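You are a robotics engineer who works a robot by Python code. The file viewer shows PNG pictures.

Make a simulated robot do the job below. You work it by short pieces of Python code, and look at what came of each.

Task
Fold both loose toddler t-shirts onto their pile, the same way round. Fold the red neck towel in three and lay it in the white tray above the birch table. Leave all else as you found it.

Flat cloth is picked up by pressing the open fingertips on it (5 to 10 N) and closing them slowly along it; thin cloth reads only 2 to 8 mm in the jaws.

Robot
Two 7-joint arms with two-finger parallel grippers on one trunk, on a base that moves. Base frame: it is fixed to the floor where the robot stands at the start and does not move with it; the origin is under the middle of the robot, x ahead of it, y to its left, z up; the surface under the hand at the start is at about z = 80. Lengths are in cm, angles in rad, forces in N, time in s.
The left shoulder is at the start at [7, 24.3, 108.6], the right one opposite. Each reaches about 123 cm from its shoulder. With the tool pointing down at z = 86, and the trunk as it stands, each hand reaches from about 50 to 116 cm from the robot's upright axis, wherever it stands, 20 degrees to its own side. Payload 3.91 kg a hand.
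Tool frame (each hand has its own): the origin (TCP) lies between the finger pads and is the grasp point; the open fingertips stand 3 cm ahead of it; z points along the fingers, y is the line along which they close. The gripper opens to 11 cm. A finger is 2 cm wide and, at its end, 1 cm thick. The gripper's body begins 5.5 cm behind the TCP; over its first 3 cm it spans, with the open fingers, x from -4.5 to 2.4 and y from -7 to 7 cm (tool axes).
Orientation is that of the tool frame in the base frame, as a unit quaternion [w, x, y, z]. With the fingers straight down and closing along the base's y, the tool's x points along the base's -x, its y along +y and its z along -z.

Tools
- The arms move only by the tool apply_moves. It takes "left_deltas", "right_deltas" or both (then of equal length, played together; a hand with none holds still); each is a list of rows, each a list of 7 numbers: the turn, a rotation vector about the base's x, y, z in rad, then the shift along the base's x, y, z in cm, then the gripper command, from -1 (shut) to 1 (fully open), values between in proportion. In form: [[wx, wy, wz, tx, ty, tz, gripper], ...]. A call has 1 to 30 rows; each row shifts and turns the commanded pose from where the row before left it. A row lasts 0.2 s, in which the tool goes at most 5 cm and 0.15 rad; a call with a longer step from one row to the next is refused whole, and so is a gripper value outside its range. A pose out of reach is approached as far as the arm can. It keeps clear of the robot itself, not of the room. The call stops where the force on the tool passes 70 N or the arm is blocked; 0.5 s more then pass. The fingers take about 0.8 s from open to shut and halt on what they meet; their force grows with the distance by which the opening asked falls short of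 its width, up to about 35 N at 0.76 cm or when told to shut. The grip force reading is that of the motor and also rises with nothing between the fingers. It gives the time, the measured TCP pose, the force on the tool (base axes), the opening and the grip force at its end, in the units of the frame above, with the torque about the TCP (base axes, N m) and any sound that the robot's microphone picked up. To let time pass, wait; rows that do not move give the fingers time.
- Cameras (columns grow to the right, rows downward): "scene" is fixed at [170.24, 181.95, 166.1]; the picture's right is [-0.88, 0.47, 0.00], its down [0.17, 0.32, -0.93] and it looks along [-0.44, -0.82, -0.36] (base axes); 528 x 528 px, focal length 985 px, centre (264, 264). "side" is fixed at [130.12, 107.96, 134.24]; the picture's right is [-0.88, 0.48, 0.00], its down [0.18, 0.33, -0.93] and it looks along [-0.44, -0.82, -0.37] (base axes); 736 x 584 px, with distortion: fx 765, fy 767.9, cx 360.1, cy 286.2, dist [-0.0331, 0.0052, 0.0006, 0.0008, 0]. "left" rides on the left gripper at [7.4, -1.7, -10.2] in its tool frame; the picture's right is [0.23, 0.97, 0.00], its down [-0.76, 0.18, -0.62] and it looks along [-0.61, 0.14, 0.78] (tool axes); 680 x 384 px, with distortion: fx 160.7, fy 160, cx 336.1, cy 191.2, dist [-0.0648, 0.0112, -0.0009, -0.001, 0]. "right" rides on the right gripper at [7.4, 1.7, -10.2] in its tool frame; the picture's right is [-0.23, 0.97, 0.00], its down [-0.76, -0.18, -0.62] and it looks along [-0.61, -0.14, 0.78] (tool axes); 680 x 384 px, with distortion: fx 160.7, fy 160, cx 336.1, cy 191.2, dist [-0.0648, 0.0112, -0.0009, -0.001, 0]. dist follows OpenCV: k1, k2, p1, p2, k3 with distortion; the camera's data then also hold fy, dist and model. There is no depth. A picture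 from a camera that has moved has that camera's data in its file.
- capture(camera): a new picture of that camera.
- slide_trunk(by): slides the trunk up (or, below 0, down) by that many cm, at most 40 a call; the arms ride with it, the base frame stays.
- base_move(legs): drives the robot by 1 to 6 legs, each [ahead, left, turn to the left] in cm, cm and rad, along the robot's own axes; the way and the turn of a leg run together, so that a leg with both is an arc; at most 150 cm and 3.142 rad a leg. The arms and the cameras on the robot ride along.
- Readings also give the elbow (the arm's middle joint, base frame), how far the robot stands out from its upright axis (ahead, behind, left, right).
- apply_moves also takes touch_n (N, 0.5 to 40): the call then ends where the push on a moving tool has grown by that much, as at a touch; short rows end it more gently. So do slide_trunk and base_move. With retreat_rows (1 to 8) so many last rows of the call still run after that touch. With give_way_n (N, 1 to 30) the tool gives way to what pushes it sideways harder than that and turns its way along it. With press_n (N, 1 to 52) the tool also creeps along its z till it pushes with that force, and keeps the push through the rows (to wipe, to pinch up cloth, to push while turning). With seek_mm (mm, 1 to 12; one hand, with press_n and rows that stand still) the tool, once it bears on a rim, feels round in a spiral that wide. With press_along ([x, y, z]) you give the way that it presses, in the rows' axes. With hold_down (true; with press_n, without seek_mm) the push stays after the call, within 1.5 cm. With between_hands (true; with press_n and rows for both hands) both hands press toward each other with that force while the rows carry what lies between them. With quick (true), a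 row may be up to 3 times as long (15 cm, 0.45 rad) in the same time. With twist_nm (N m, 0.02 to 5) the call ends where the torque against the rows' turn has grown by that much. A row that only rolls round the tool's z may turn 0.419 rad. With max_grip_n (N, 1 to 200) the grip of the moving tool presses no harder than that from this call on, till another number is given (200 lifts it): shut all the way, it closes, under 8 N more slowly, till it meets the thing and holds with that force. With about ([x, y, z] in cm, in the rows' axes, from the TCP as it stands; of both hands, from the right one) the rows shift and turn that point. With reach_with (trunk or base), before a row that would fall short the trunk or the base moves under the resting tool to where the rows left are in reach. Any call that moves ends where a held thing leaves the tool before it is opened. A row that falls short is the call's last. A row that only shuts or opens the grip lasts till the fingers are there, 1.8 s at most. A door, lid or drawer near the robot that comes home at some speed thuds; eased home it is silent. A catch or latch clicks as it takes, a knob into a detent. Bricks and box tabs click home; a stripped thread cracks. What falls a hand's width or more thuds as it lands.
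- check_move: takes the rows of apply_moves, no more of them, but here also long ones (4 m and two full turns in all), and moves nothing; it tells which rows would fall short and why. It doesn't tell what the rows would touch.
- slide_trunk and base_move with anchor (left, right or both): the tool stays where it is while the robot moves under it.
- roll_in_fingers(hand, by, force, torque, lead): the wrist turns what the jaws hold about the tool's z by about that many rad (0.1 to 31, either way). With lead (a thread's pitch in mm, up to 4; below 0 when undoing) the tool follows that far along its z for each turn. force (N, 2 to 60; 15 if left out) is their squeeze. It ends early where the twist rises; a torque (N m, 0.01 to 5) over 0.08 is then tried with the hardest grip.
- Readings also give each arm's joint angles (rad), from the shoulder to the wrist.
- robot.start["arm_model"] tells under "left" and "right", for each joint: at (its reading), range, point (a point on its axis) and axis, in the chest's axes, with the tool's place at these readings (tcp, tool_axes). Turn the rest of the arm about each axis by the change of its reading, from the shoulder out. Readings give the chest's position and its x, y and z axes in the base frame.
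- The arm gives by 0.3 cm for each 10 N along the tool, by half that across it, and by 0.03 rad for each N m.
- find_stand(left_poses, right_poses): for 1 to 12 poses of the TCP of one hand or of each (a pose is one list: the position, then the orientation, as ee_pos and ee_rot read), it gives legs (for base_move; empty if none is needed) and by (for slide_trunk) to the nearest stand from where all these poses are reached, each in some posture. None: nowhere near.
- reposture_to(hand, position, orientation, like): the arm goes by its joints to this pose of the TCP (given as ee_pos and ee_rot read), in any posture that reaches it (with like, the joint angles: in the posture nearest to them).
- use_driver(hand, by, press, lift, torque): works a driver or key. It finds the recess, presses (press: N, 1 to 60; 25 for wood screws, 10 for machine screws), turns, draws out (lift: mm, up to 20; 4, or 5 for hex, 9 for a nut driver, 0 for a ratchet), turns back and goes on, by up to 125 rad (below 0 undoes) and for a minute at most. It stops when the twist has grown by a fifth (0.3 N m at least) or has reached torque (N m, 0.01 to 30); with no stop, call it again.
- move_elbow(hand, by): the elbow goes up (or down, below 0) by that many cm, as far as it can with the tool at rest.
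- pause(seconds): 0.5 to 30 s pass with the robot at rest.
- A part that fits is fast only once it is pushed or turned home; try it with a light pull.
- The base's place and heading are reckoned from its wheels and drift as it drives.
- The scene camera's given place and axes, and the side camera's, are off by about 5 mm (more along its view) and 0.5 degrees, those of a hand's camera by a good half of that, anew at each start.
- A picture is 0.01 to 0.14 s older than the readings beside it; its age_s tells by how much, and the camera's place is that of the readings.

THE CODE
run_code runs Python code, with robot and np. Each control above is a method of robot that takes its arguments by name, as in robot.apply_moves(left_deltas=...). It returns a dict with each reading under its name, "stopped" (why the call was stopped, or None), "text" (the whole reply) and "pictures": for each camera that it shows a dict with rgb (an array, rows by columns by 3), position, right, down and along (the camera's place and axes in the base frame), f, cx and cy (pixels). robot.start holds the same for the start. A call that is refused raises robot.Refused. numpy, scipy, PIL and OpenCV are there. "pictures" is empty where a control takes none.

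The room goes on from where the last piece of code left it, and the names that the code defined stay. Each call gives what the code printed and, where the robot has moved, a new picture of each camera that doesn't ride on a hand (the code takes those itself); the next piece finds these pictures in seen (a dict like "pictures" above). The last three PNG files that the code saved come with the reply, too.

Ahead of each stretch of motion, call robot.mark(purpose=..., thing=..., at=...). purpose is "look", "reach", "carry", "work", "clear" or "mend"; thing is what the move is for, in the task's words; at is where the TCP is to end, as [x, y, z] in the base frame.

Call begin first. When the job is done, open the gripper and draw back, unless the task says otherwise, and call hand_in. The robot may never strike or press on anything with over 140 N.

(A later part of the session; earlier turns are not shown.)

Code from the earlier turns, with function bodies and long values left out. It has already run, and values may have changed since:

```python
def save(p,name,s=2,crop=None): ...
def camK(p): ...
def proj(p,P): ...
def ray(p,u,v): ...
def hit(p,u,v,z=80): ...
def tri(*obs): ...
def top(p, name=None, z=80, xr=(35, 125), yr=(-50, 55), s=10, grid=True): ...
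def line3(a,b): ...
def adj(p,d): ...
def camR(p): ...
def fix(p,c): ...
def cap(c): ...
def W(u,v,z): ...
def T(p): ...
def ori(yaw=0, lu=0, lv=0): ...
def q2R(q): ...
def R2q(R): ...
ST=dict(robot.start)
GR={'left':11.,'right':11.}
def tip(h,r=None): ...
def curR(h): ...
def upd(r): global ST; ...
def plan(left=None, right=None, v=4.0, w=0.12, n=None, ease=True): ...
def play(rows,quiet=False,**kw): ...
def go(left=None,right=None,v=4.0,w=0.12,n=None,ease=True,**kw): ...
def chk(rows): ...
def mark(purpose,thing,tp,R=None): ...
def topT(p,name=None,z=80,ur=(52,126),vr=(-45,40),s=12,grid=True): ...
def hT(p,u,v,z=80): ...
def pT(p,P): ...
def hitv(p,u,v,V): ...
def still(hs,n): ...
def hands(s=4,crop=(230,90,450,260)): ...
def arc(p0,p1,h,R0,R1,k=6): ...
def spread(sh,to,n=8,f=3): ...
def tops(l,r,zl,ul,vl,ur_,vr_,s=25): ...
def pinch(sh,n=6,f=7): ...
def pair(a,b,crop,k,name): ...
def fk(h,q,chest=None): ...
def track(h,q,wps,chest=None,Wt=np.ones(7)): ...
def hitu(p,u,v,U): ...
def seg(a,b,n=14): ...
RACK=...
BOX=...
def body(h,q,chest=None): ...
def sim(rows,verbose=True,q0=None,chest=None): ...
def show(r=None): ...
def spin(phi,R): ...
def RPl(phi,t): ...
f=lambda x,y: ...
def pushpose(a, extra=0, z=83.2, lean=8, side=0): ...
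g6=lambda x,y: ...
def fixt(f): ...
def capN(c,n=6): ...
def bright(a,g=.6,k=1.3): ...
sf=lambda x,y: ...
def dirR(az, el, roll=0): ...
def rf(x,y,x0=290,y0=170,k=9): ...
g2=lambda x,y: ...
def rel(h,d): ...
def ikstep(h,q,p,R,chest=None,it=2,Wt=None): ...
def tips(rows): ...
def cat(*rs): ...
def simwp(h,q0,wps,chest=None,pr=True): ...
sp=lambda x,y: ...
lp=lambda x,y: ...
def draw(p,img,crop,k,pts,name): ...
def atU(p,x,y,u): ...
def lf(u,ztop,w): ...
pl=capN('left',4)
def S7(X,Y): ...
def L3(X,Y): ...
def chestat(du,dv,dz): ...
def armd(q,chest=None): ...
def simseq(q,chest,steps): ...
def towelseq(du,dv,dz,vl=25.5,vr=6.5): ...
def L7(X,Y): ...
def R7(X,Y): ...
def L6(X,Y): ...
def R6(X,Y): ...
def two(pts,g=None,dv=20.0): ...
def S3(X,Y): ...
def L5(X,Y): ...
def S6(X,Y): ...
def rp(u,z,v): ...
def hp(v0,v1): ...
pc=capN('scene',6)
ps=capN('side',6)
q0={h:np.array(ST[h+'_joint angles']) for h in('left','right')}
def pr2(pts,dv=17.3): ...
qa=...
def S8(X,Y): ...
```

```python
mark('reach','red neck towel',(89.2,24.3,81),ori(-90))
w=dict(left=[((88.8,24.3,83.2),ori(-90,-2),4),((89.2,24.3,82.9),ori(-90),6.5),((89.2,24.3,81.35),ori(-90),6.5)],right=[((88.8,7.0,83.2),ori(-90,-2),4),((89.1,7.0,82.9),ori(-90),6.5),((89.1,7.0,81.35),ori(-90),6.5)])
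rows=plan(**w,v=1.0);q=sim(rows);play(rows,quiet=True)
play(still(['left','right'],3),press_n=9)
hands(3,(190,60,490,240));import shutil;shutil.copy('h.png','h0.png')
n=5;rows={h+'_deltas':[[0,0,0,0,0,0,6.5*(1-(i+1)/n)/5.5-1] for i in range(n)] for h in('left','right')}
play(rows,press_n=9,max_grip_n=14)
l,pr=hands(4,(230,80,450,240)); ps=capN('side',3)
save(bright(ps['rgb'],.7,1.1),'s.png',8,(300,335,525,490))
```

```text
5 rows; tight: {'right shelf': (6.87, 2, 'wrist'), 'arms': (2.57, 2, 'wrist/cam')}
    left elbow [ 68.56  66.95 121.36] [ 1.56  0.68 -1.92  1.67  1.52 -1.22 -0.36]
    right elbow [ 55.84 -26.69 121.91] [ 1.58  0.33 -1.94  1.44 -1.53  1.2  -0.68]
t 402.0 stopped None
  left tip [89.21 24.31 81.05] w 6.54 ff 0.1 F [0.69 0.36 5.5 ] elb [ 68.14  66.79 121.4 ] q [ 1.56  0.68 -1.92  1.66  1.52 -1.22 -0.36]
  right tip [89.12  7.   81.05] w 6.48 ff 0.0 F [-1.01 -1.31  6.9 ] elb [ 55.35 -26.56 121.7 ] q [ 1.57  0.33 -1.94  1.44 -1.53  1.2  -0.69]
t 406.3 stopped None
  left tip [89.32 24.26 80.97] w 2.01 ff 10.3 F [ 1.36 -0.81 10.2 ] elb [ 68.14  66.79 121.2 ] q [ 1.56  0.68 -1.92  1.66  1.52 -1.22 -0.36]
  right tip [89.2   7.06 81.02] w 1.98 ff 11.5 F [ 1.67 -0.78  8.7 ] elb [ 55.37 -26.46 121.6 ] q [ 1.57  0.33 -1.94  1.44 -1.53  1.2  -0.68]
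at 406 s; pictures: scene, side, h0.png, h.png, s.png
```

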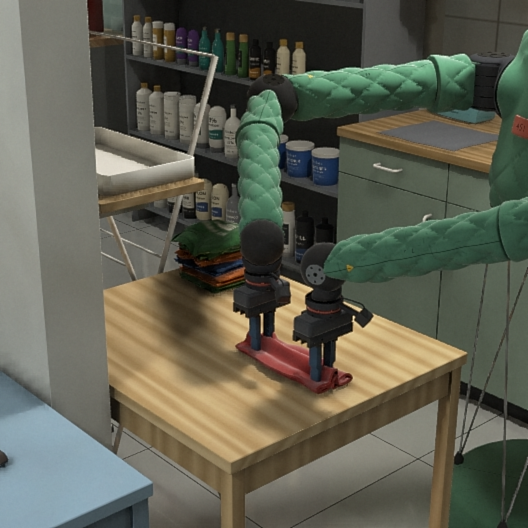

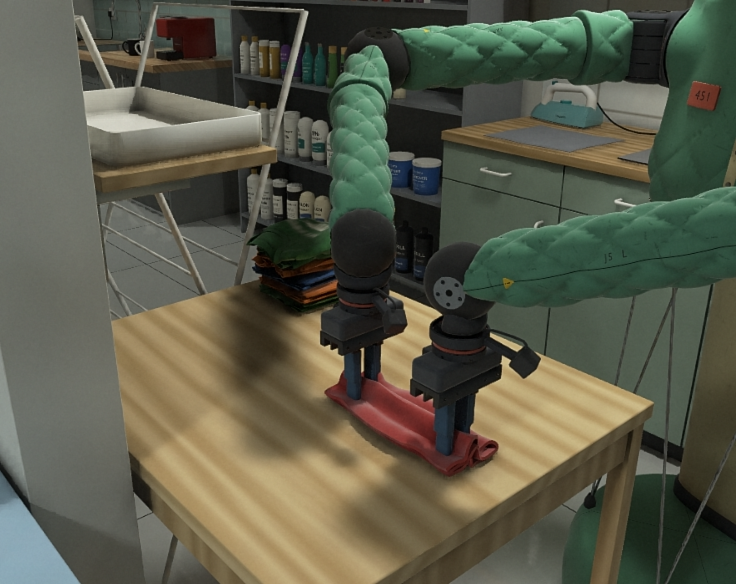

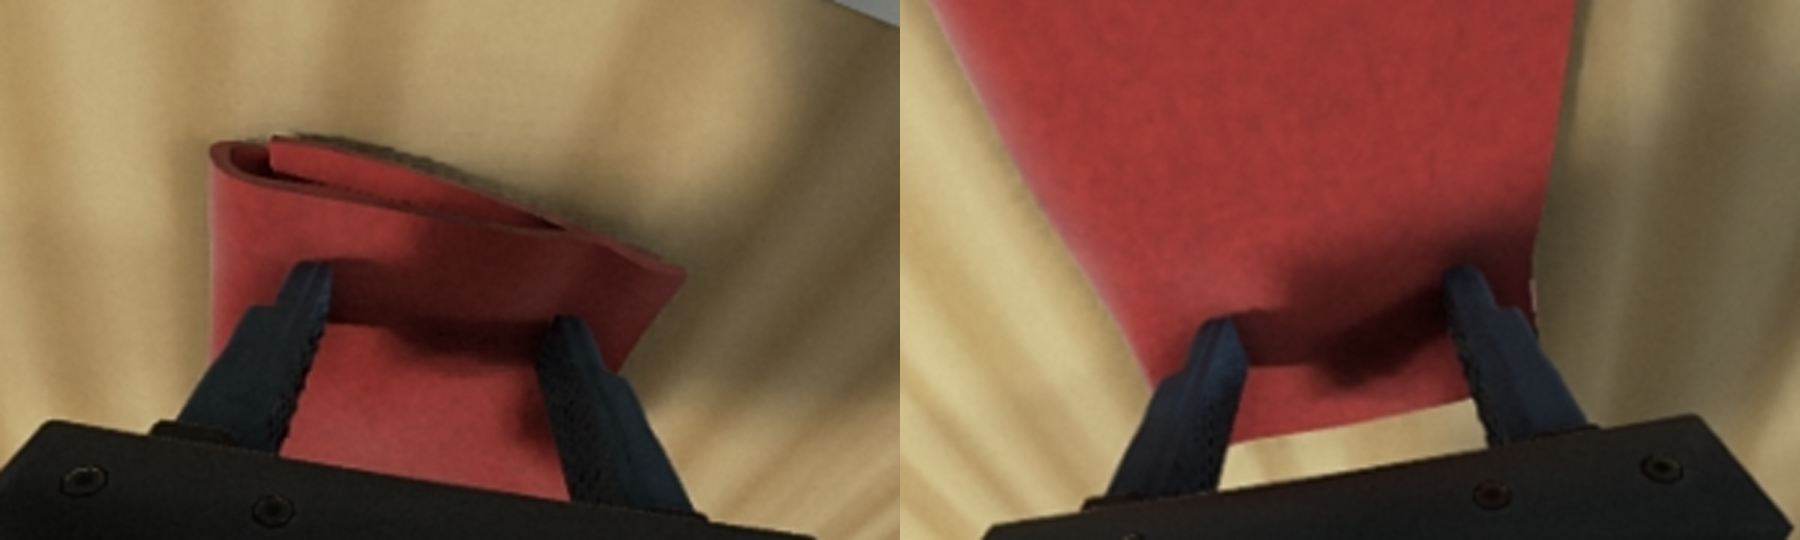

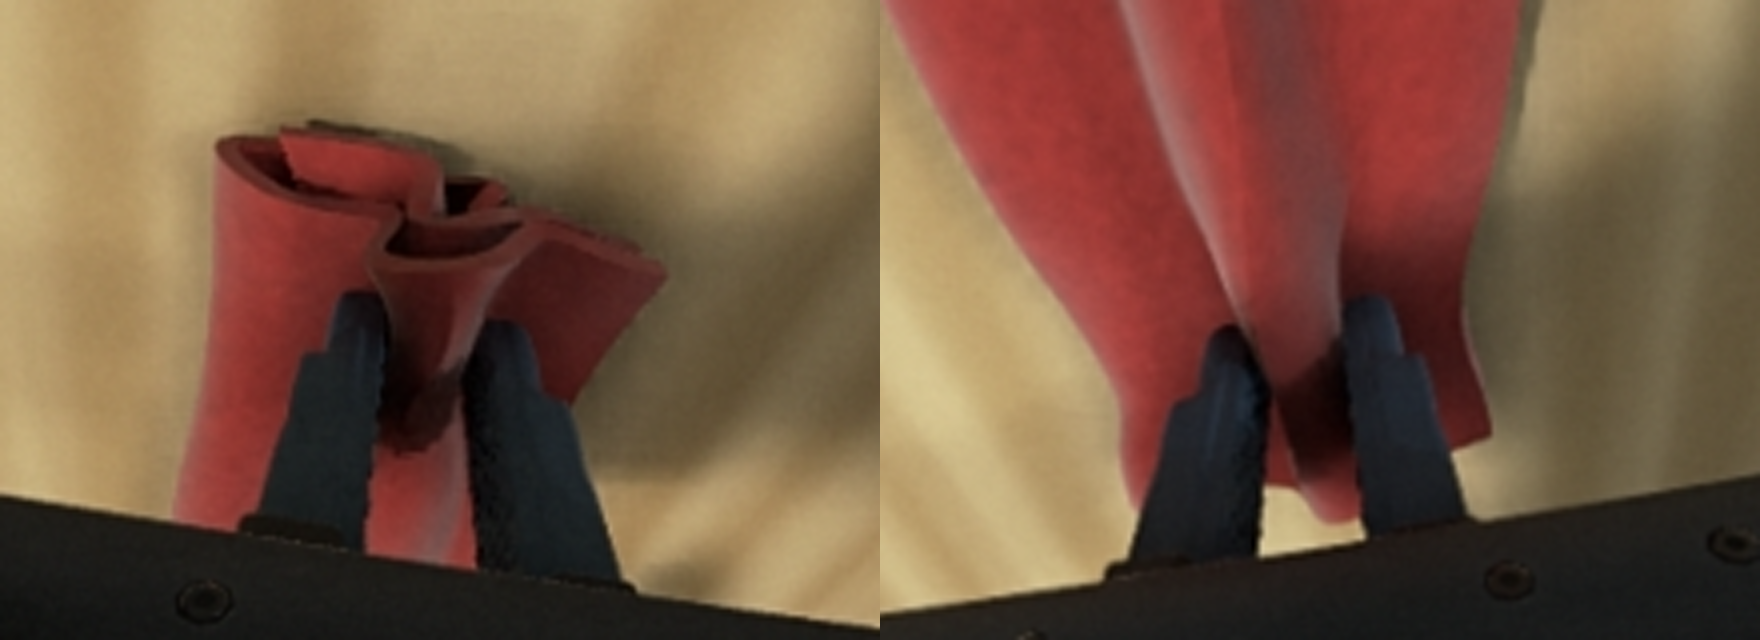

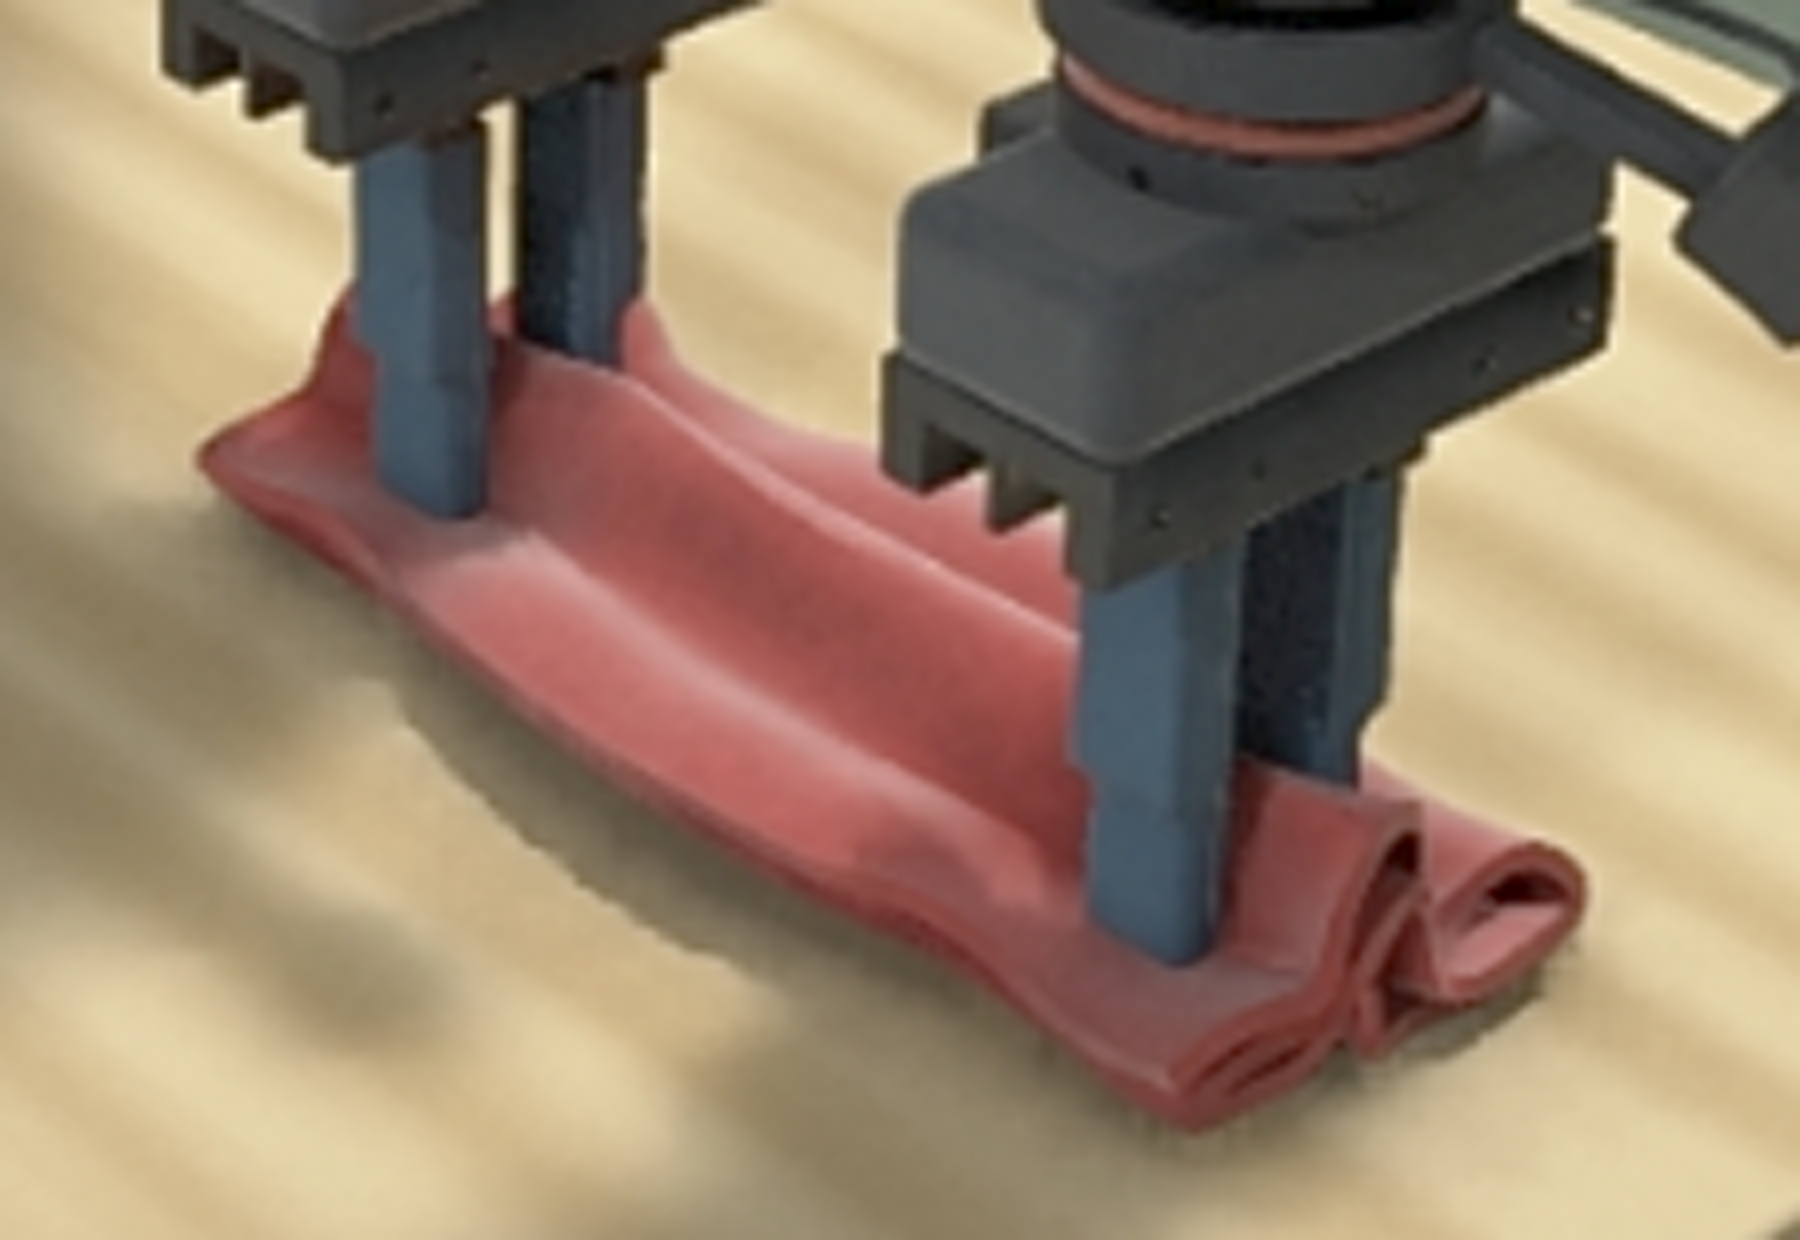

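```python
mark('carry','red neck towel',(106.3,-9,116),ori(-90))
pts=[(88.8,15.65,84,ori(-90,-1)),(86.5,15,96,ori(-90,-5))]
rows=plan(**two(pts,0,17.25),v=2.5);q=sim(rows);play(rows)
l,pr=hands(4,(230,60,450,240)); ps=capN('side',3)
save(bright(ps['rgb'],.7,1.1),'s.png',7,(300,220,540,400))
```

```text
8 rows; tight: {'right shelf': (6.36, 2, 'wrist'), 'arms': (2.54, 0, 'wrist/cam')}
    left elbow [ 66.83  69.7  128.75] [ 1.73  0.74 -1.86  1.83  1.54 -1.34 -0.26]
    right elbow [ 52.58 -30.92 130.37] [ 1.74  0.42 -1.88  1.64 -1.51  1.27 -0.6 ]
t 409.0 stopped None
  left tip [86.32 23.68 95.56] w 1.41 ff 11.9 F [-0.35 -0.64 -0.5 ] elb [ 66.46  69.83 128.3 ] q [ 1.74  0.74 -1.86  1.84  1.55 -1.35 -0.25]
  right tip [86.43  6.33 95.63] w 1.5 ff 11.4 F [ 0.01  0.51 -0.3 ] elb [ 52.12 -30.96 130.1 ] q [ 1.75  0.43 -1.88  1.64 -1.5   1.27 -0.6 ]
at 409 s; pictures: scene, side, h.png, s.png
```

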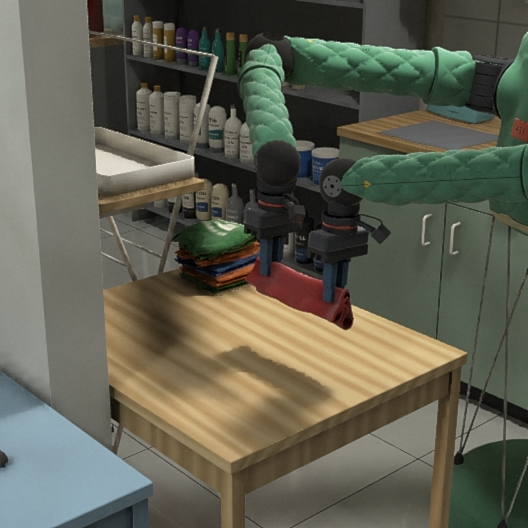

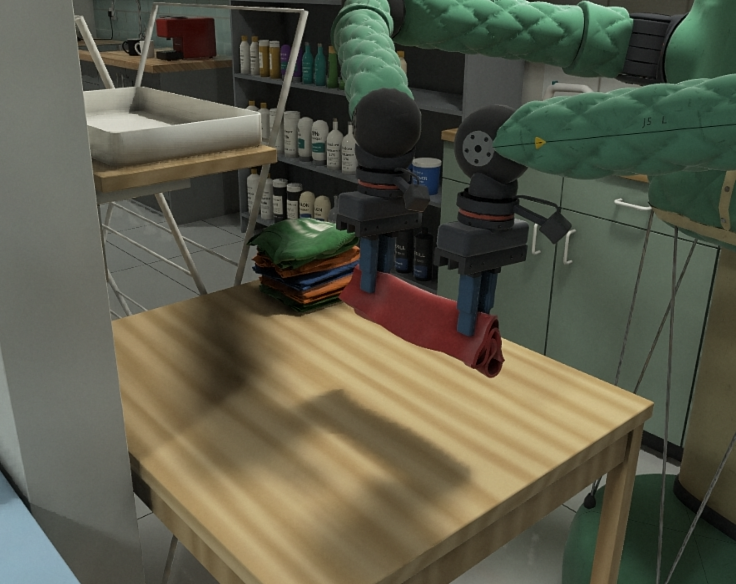

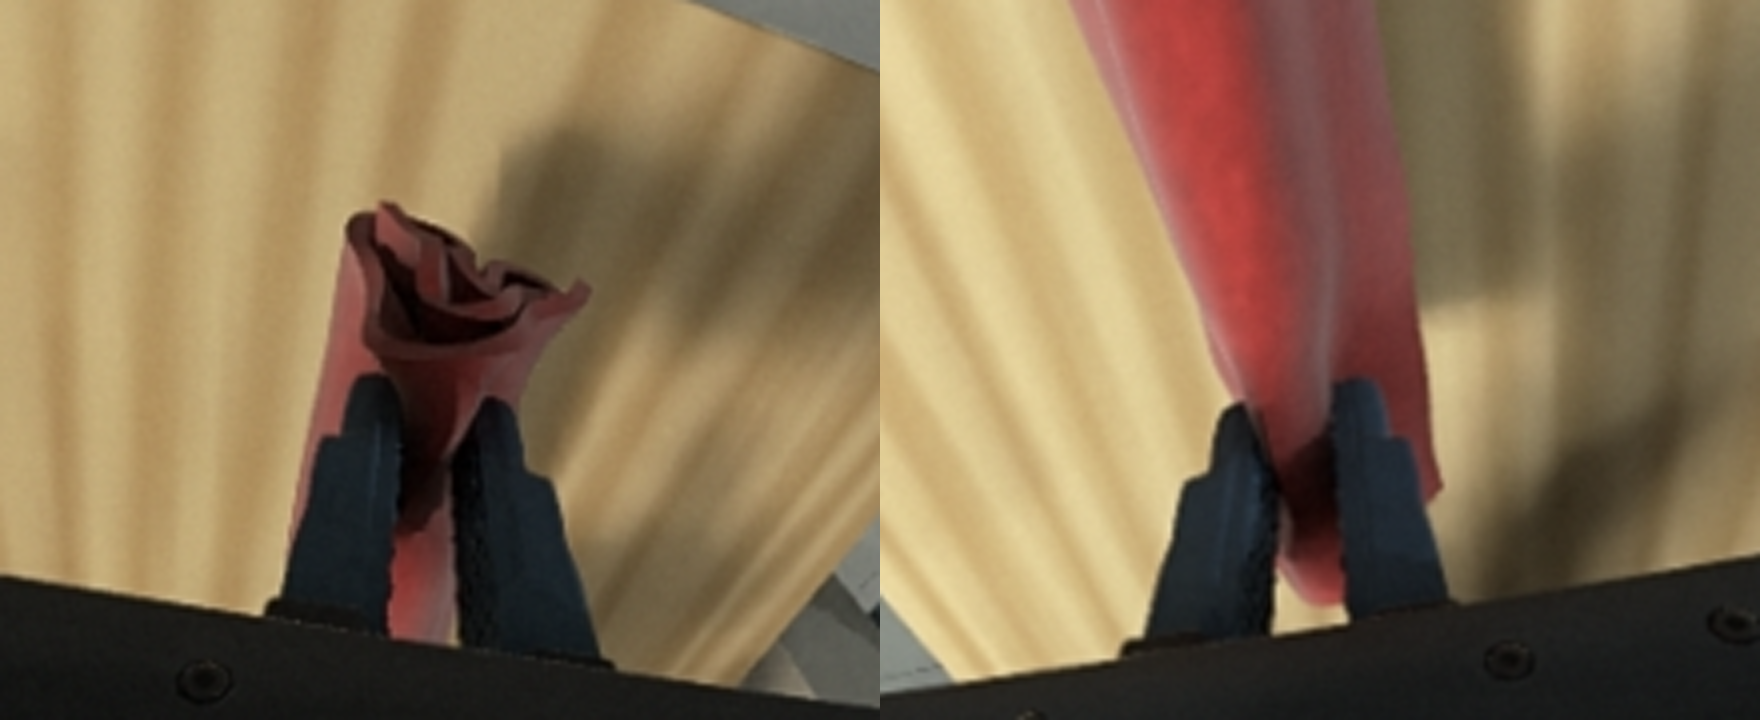

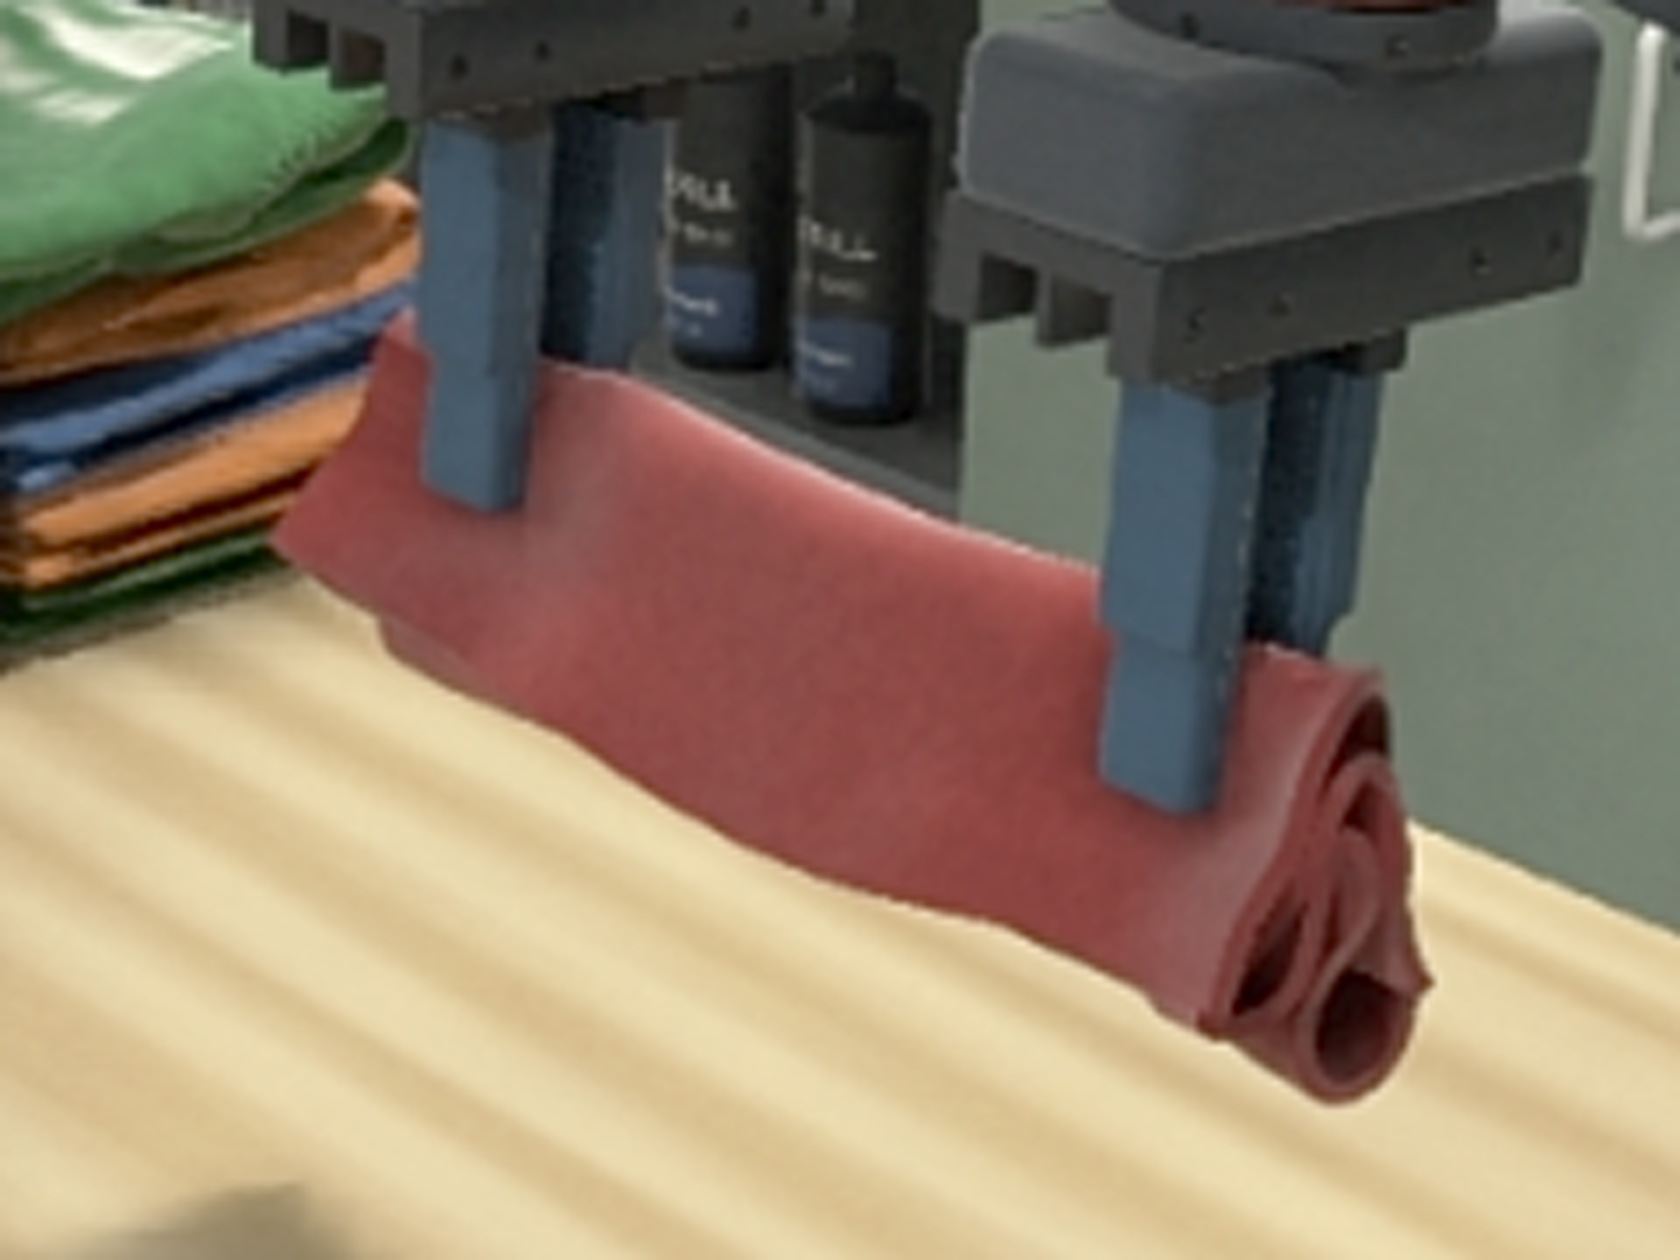

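```python
print(tip('left'),tip('right'),GR)
print(BOX)
s=cap('side'); save(s,'s.png',2)
c=cap('scene'); save(c,'c.png',2)
```

```text
[86.32 23.68 95.56] [86.43  6.33 95.63] {'left': 0.0, 'right': 0.0}
{'shelf': ((97, -39, 112.4), (121, 0.5, 118.8)), 'wall': ((119.5, -60, 0), (135, 14, 250)), 'pile': ((62.5, -36.5, 80), (80.5, -21, 93)), 'table': ((58.5, -40.3, 70), (120.5, 34.4, 80)), 'bracket': ((103, -39, 110), (121, 0.5, 112.6))}
at 409 s; pictures: s.png, c.png
```

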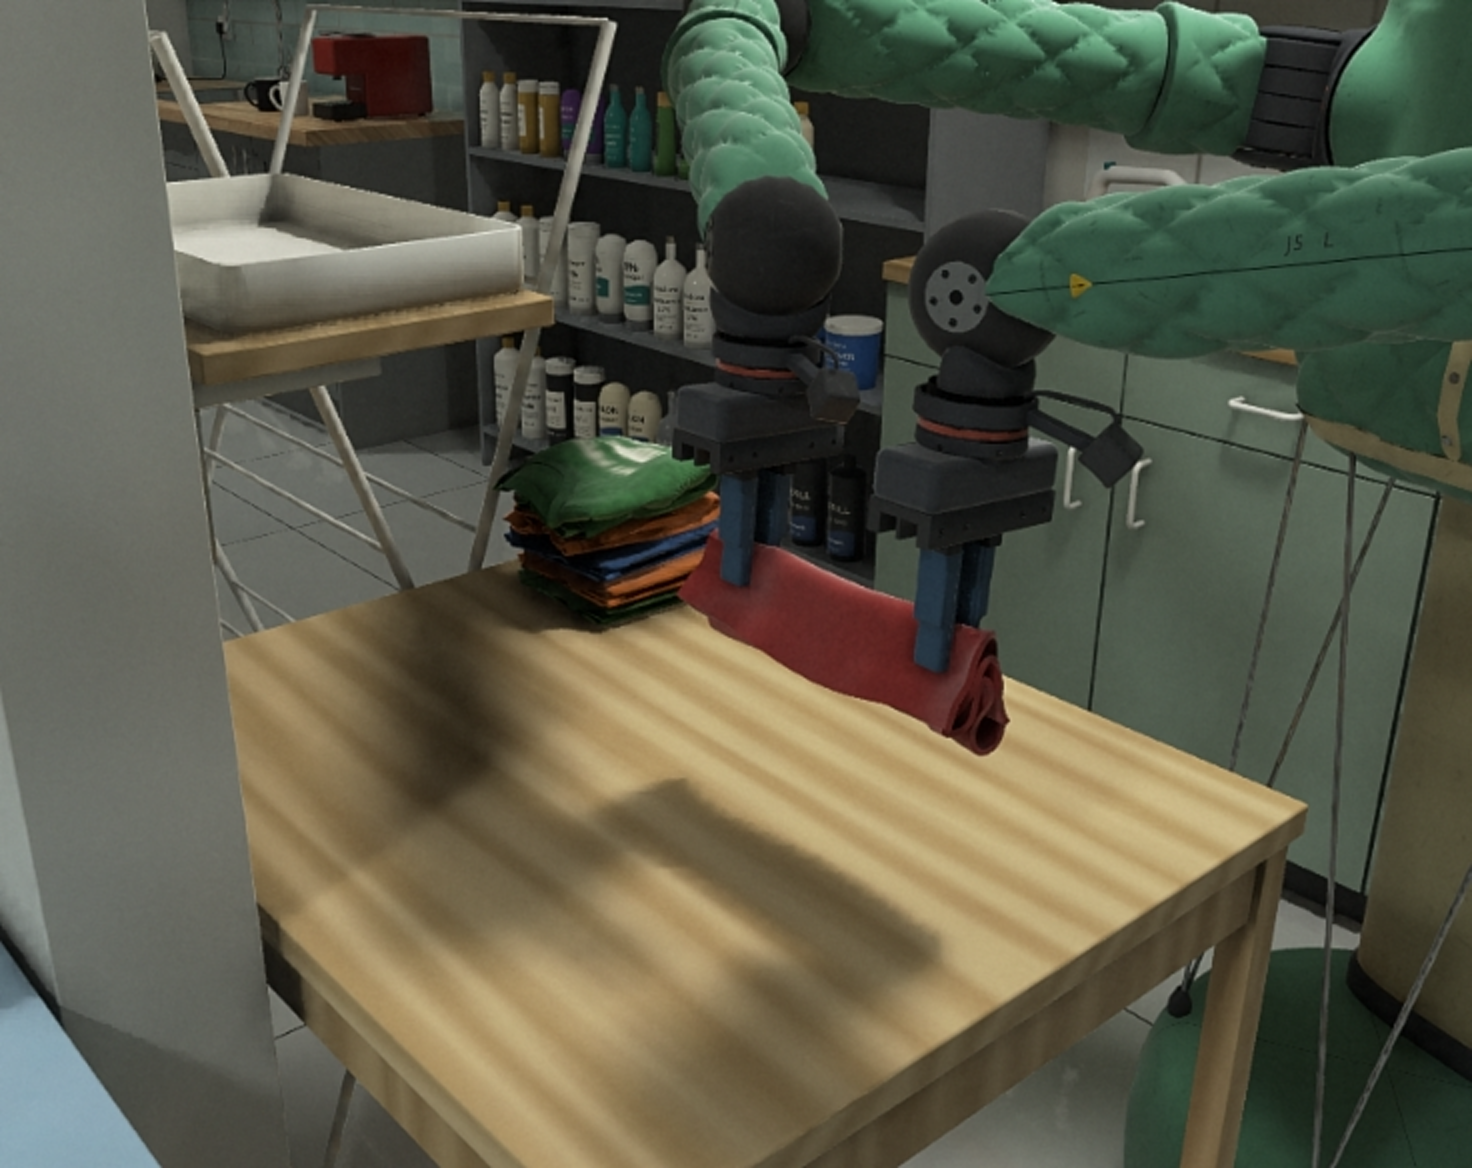

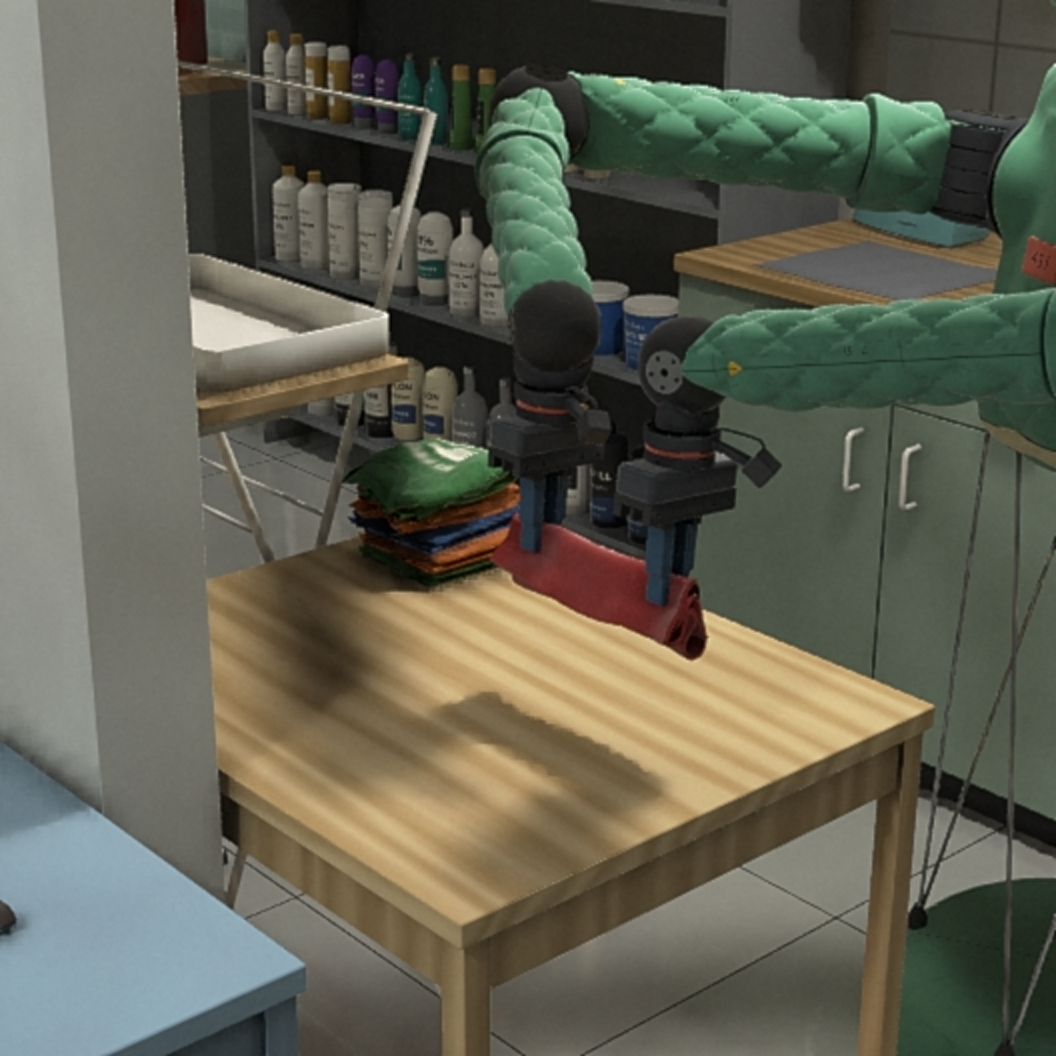

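```python
save(s,'s.png',8,(440,295,530,390))
l,r=hands(4,(230,90,450,290))
q0={h:np.array(ST[h+'_joint angles']) for h in('left','right')}
ch=chestat(0,0,14)
pts=[(85,10,115,ori(-90,-10)),(87,3,125,ori(-90,-10)),(97,-12,125,ori(-90,-14)),(105,-18,124.5,ori(-90,-10)),(106.5,-18,116,ori(-90,0))]
q=simseq(q0,ch,[(str(p[:3]),[((p[0],p[1]+8.63,p[2]),p[3])],[((p[0],p[1]-8.63,p[2]),p[3])]) for p in pts])
```

```text
-- (85, 10, 115)
left [ 85.    18.63 115.  ] q [ 1.79  0.67 -1.84  1.86  1.52 -1.37 -0.16] elb [ 68.  66. 145.] {}
right [ 85.     1.37 115.  ] q [ 1.81  0.53 -1.87  1.72 -1.54  1.26 -0.61] elb [ 49. -35. 146.] {}
   arms (np.float64(2.5), 'wrist', 'cam')
-- (87, 3, 125)
left [ 87.    11.63 125.  ] q [ 1.86  0.54 -1.76  1.71  1.64 -1.46 -0.19] elb [ 69.  60. 149.] {}
right [ 87.    -5.63 125.  ] q [ 1.89  0.6  -1.83  1.65 -1.44  1.36 -0.77] elb [ 45. -38. 150.] {}
   arms (np.float64(2.5), 'wrist', 'cam')
-- (97, -12, 125)
left [ 97.    -3.37 125.  ] q [ 1.81  0.22 -1.76  1.25  1.6  -1.43 -0.33] elb [ 71.  42. 148.] {}
right [ 97.   -20.63 125.  ] q [ 1.84  0.62 -1.82  1.33 -1.45  1.31 -1.1 ] elb [ 45. -39. 147.] {}
   arms (np.float64(2.5), 'wrist', 'cam')
-- (105, -18, 124.5)
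left [105.    -9.37 124.5 ] q [ 1.74 -0.03 -1.74  0.72  1.67 -1.48 -0.61] elb [ 69.  29. 145.] {}
right [105.   -26.63 124.5 ] q [ 1.77  0.46 -1.8   0.88 -1.37  1.4  -1.38] elb [ 51. -32. 145.] {}
   arms (np.float64(2.5), 'wrist', 'cam')
-- (106.5, -18, 116)
left [106.5   -9.37 116.  ] q [ 1.61 -0.2  -1.72  0.3   1.73 -1.56 -0.85] elb [ 66.  21. 138.] {'joint': (0.21, 2)}
right [106.5  -26.63 116.  ] q [ 1.66  0.3  -1.83  0.57 -1.33  1.52 -1.53] elb [ 57. -25. 140.] {}
   arms (np.float64(2.5), 'wrist', 'cam')
at 409 s; pictures: s.png, h.png
```

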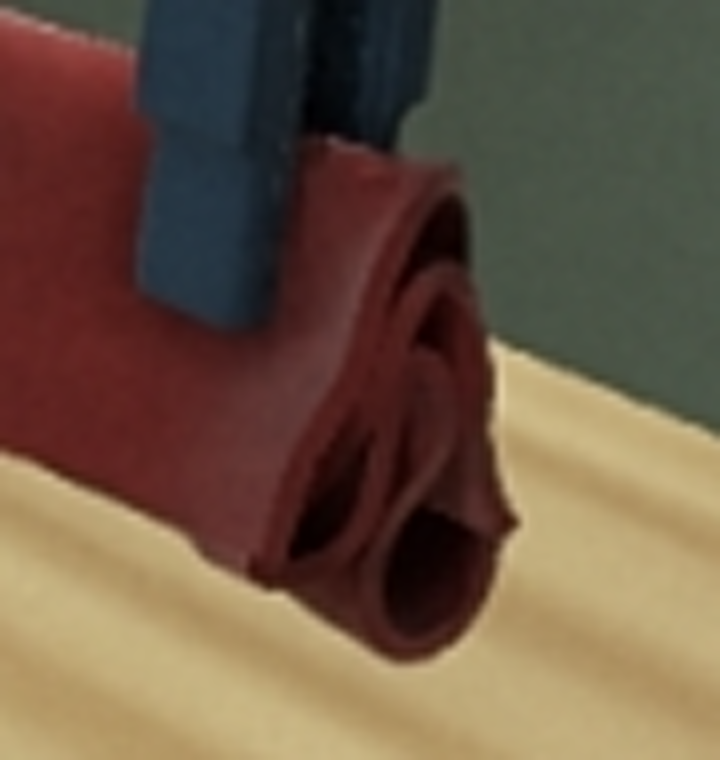

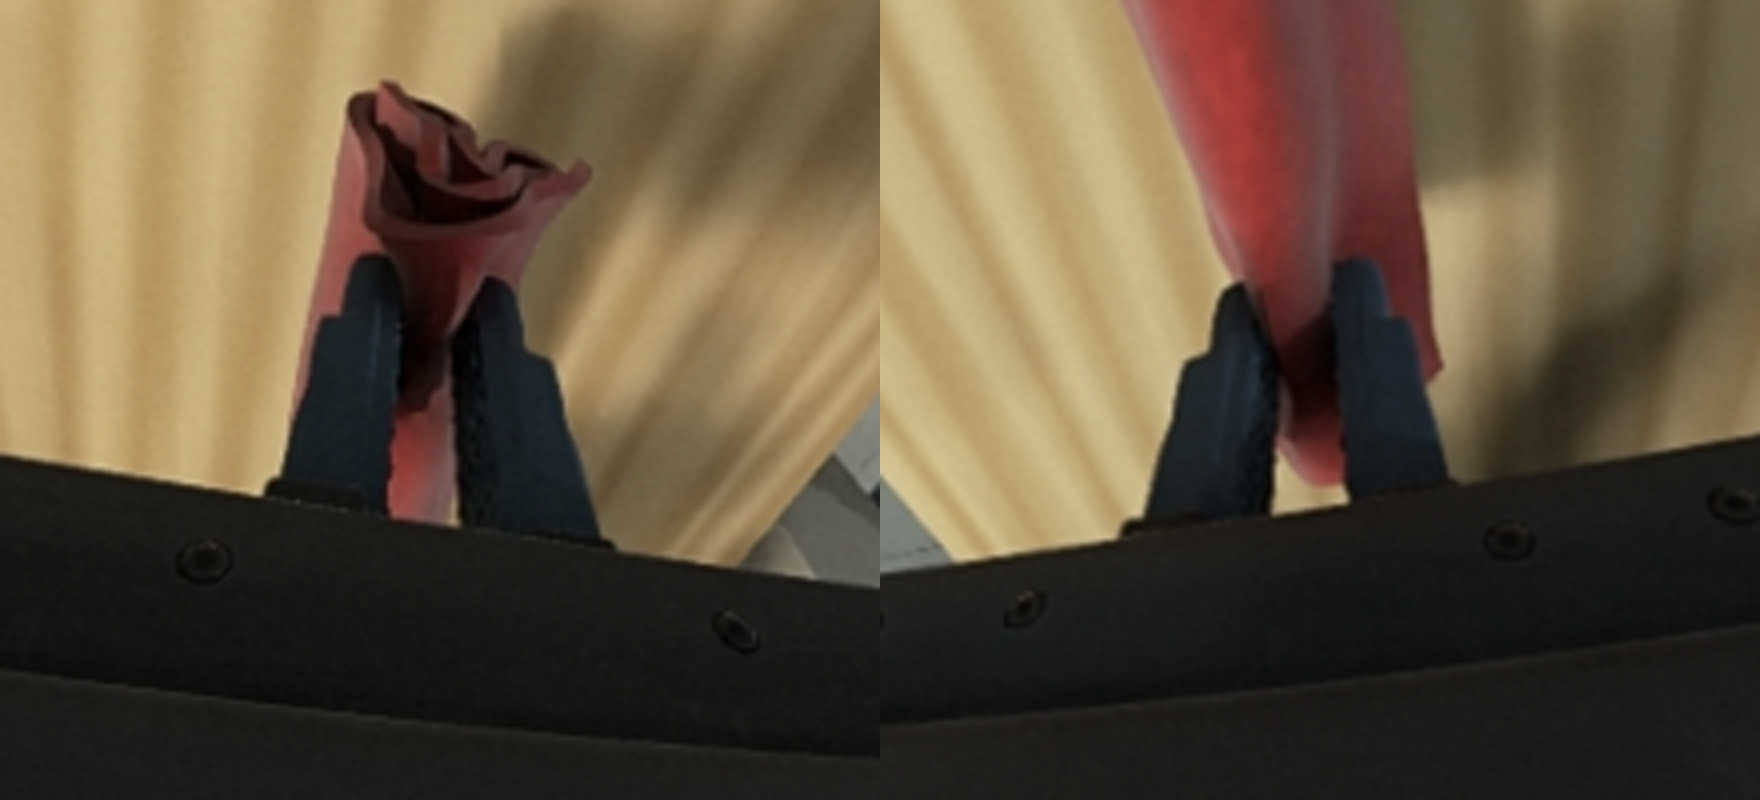

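```python
for dz,du,dv in[(24,5,-8),(20,5,-8),(24,6,-10)]:
    print('=====',dz,du,dv)
    ch=chestat(du,dv,dz)
    for h in q0:
        P,rad,nm=body(h,q0[h],ch)
        d=np.linalg.norm(P[:,None]-RACK,axis=2).min(1)-rad-1
        lo,hi=BOX['shelf'];d2=np.linalg.norm(P-np.clip(P,lo,hi),axis=1)-rad
        print(h,'rack',d.min().round(1),nm[d.argmin()],'shelf',d2.min().round(1),nm[d2.argmin()])
    pts=[(92,2,125.5,ori(-90,-5)),(103,-16,125,ori(-90,-3)),(105.5,-18.6,119.2,ori(-90,3)),(109.5,-18.6,118.3,ori(-90,5)),(108,-18.6,116,ori(-90,0))]
    q=simseq(q0,ch,[(str(p[:3]),[((p[0],p[1]+8.63,p[2]),p[3])],[((p[0],p[1]-8.63,p[2]),p[3])]) for p in pts])
print([k for k in ST]); print({k:ST[k] for k in ST if 'base' in k or 'stands' in k})
```

```text
===== 24 5 -8
left rack 55.3 body shelf 16.0 body
right rack 18.5 upper shelf 10.5 body
-- (92, 2, 125.5)
left [ 92.    10.63 125.5 ] q [ 1.78  0.65 -1.82  1.76  1.62 -1.4  -0.25] elb [ 73.  57. 154.] {}
right [ 92.    -6.63 125.5 ] q [ 1.79  0.49 -1.86  1.62 -1.45  1.33 -0.69] elb [ 55. -42. 156.] {}
   arms (np.float64(2.5), 'wrist', 'cam')
-- (103, -16, 125)
left [103.    -7.37 125.  ] q [ 1.7   0.25 -1.78  1.18  1.7  -1.43 -0.43] elb [ 77.  36. 152.] {}
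right [103.   -24.63 125.  ] q [ 1.73  0.5  -1.85  1.19 -1.39  1.39 -1.13] elb [ 55. -42. 153.] {}
   arms (np.float64(2.5), 'wrist', 'cam')
-- (105.5, -18.6, 119.2)
left [105.5   -9.97 119.2 ] q [ 1.61  0.14 -1.77  0.94  1.76 -1.46 -0.57] elb [ 77.  30. 147.] {}
right [105.5  -27.23 119.2 ] q [ 1.65  0.41 -1.87  0.96 -1.34  1.45 -1.27] elb [ 59. -38. 149.] {}
   arms (np.float64(2.5), 'wrist', 'cam')
-- (109.5, -18.6, 118.3)
left [109.5   -9.97 118.3 ] q [ 1.57  0.05 -1.76  0.7   1.78 -1.51 -0.72] elb [ 76.  25. 146.] {'wall': (1.69, 'body')}
right [109.5  -27.23 118.3 ] q [ 1.61  0.28 -1.86  0.69 -1.32  1.5  -1.4 ] elb [ 62. -32. 147.] {'wall': (1.69, 'body')}
   arms (np.float64(2.5), 'wrist', 'cam')
-- (108, -18.6, 116)
left [108.    -9.97 116.  ] q [ 1.58  0.11 -1.79  0.87  1.72 -1.4  -0.61] elb [ 77.  28. 146.] {'wall': (2.99, 'body')}
right [108.   -27.23 116.  ] q [ 1.61  0.37 -1.87  0.89 -1.36  1.37 -1.3 ] elb [ 60. -37. 147.] {'wall': (2.99, 'body')}
   arms (np.float64(2.5), 'wrist', 'cam')
===== 20 5 -8
left rack 55.0 wrist shelf 13.7 body
right rack 14.6 upper shelf 6.5 body
-- (92, 2, 125.5)
left [ 92.    10.63 125.5 ] q [ 1.81  0.65 -1.8   1.76  1.66 -1.44 -0.26] elb [ 73.  57. 152.] {}
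right [ 92.    -6.63 125.5 ] q [ 1.83  0.49 -1.84  1.61 -1.41  1.37 -0.7 ] elb [ 55. -42. 154.] {}
   arms (np.float64(2.5), 'wrist', 'cam')
-- (103, -16, 125)
left [103.    -7.37 125.  ] q [ 1.73  0.25 -1.76  1.18  1.73 -1.47 -0.44] elb [ 77.  36. 150.] {}
right [103.   -24.63 125.  ] q [ 1.77  0.5  -1.84  1.19 -1.37  1.43 -1.14] elb [ 55. -42. 151.] {}
   arms (np.float64(2.5), 'wrist', 'cam')
-- (105.5, -18.6, 119.2)
left [105.5   -9.97 119.2 ] q [ 1.65  0.14 -1.76  0.95  1.78 -1.5  -0.57] elb [ 77.  30. 146.] {}
right [105.5  -27.23 119.2 ] q [ 1.69  0.41 -1.85  0.97 -1.33  1.49 -1.27] elb [ 58. -39. 147.] {}
   arms (np.float64(2.5), 'wrist', 'cam')
-- (109.5, -18.6, 118.3)
left [109.5   -9.97 118.3 ] q [ 1.61  0.06 -1.75  0.71  1.8  -1.54 -0.71] elb [ 76.  25. 144.] {'wall': (1.69, 'body')}
right [109.5  -27.23 118.3 ] q [ 1.64  0.28 -1.85  0.7  -1.31  1.54 -1.4 ] elb [ 62. -32. 145.] {'wall': (1.69, 'body')}
   arms (np.float64(2.5), 'wrist', 'cam')
-- (108, -18.6, 116)
left [108.    -9.97 116.  ] q [ 1.62  0.12 -1.78  0.88  1.74 -1.44 -0.6 ] elb [ 77.  29. 144.] {'wall': (2.99, 'body')}
right [108.   -27.23 116.  ] q [ 1.65  0.38 -1.86  0.9  -1.35  1.41 -1.3 ] elb [ 59. -37. 145.] {'wall': (2.99, 'body')}
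   arms (np.float64(2.5), 'wrist', 'cam')
===== 24 6 -10
left rack 53.1 body shelf 14.4 body
right rack 18.1 upper shelf 10.4 body
-- (92, 2, 125.5)
left [ 92.    10.63 125.5 ] q [ 1.78  0.69 -1.82  1.81  1.62 -1.4  -0.25] elb [ 74.  57. 155.] {}
right [ 92.    -6.63 125.5 ] q [ 1.8   0.47 -1.86  1.64 -1.45  1.32 -0.65] elb [ 57. -43. 156.] {}
   arms (np.float64(2.5), 'wrist', 'cam')
-- (103, -16, 125)
left [103.    -7.37 125.  ] q [ 1.7   0.3  -1.78  1.25  1.7  -1.43 -0.41] elb [ 78.  37. 152.] {}
right [103.   -24.63 125.  ] q [ 1.74  0.5  -1.85  1.24 -1.39  1.38 -1.08] elb [ 56. -44. 153.] {}
   arms (np.float64(2.5), 'wrist', 'cam')
-- (105.5, -18.6, 119.2)
left [105.5   -9.97 119.2 ] q [ 1.62  0.19 -1.77  1.03  1.75 -1.45 -0.54] elb [ 78.  31. 148.] {}
right [105.5  -27.23 119.2 ] q [ 1.66  0.42 -1.87  1.03 -1.35  1.44 -1.22] elb [ 59. -41. 149.] {}
   arms (np.float64(2.5), 'wrist', 'cam')
-- (109.5, -18.6, 118.3)
left [109.5   -9.97 118.3 ] q [ 1.58  0.12 -1.76  0.81  1.78 -1.49 -0.67] elb [ 78.  27. 146.] {'wall': (1.69, 'body')}
right [109.5  -27.23 118.3 ] q [ 1.62  0.3  -1.86  0.78 -1.32  1.49 -1.34] elb [ 63. -35. 147.] {'wall': (1.69, 'body')}
   arms (np.float64(2.5), 'wrist', 'cam')
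-- (108, -18.6, 116)
left [108.    -9.97 116.  ] q [ 1.59  0.17 -1.8   0.96  1.71 -1.39 -0.57] elb [ 78.  30. 146.] {'wall': (2.99, 'body')}
right [108.   -27.23 116.  ] q [ 1.62  0.38 -1.87  0.95 -1.37  1.37 -1.25] elb [ 60. -39. 147.] {'wall': (2.99, 'body')}
   arms (np.float64(2.5), 'wrist', 'cam')
['stopped', 'text', 'clock', 'left_ee_pos', 'left_ee_rot', 'left_contact_force', 'left_ft_torque', 'left_grip_width', 'left_finger_force', 'left_joint angles', 'left_elbow', 'right_ee_pos', 'right_ee_rot', 'right_contact_force', 'right_ft_torque', 'right_grip_width', 'right_finger_force', 'right_joint angles', 'right_elbow', 'trunk travel left (down, up)', 'robot x, y, heading', 'stands out', 'chest position', 'chest axes', 'pictures', 'arm_model', "left joints allow a turn about the tool's z of", "right joints allow a turn about the tool's z of", 'left_mean force', 'right_mean force']
{'stands out': [88.0, 27.0, 67.0, 52.0]}
at 409 s; pictures: none, as the robot has not moved
```

```python
mark('carry','red neck towel',(107.5,-18.6,116.2),ori(-90,0))
r=upd(robot.slide_trunk(by=24)); show()
print(r['stopped'],[k for k in ST if 'lean' in k], ST['robot x, y, heading'])
l,r_=hands(1.4,(0,0,680,384))
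```

```text
t 412.6 stopped None
  left tip [ 86.43  23.68 119.45] w 1.41 ff 12.0 F [-0.47 -0.72 -0.3 ] elb [ 66.46  69.83 152.5 ] q [ 1.74  0.74 -1.87  1.85  1.54 -1.34 -0.25]
  right tip [ 86.5    6.32 119.5 ] w 1.5 ff 11.6 F [0.22 0.98 0.1 ] elb [ 52.12 -30.96 154.2 ] q [ 1.74  0.43 -1.88  1.65 -1.5   1.27 -0.6 ]
None [] [0.25, 24.59, -0.003]
at 413 s; pictures: scene, side, h.png
```

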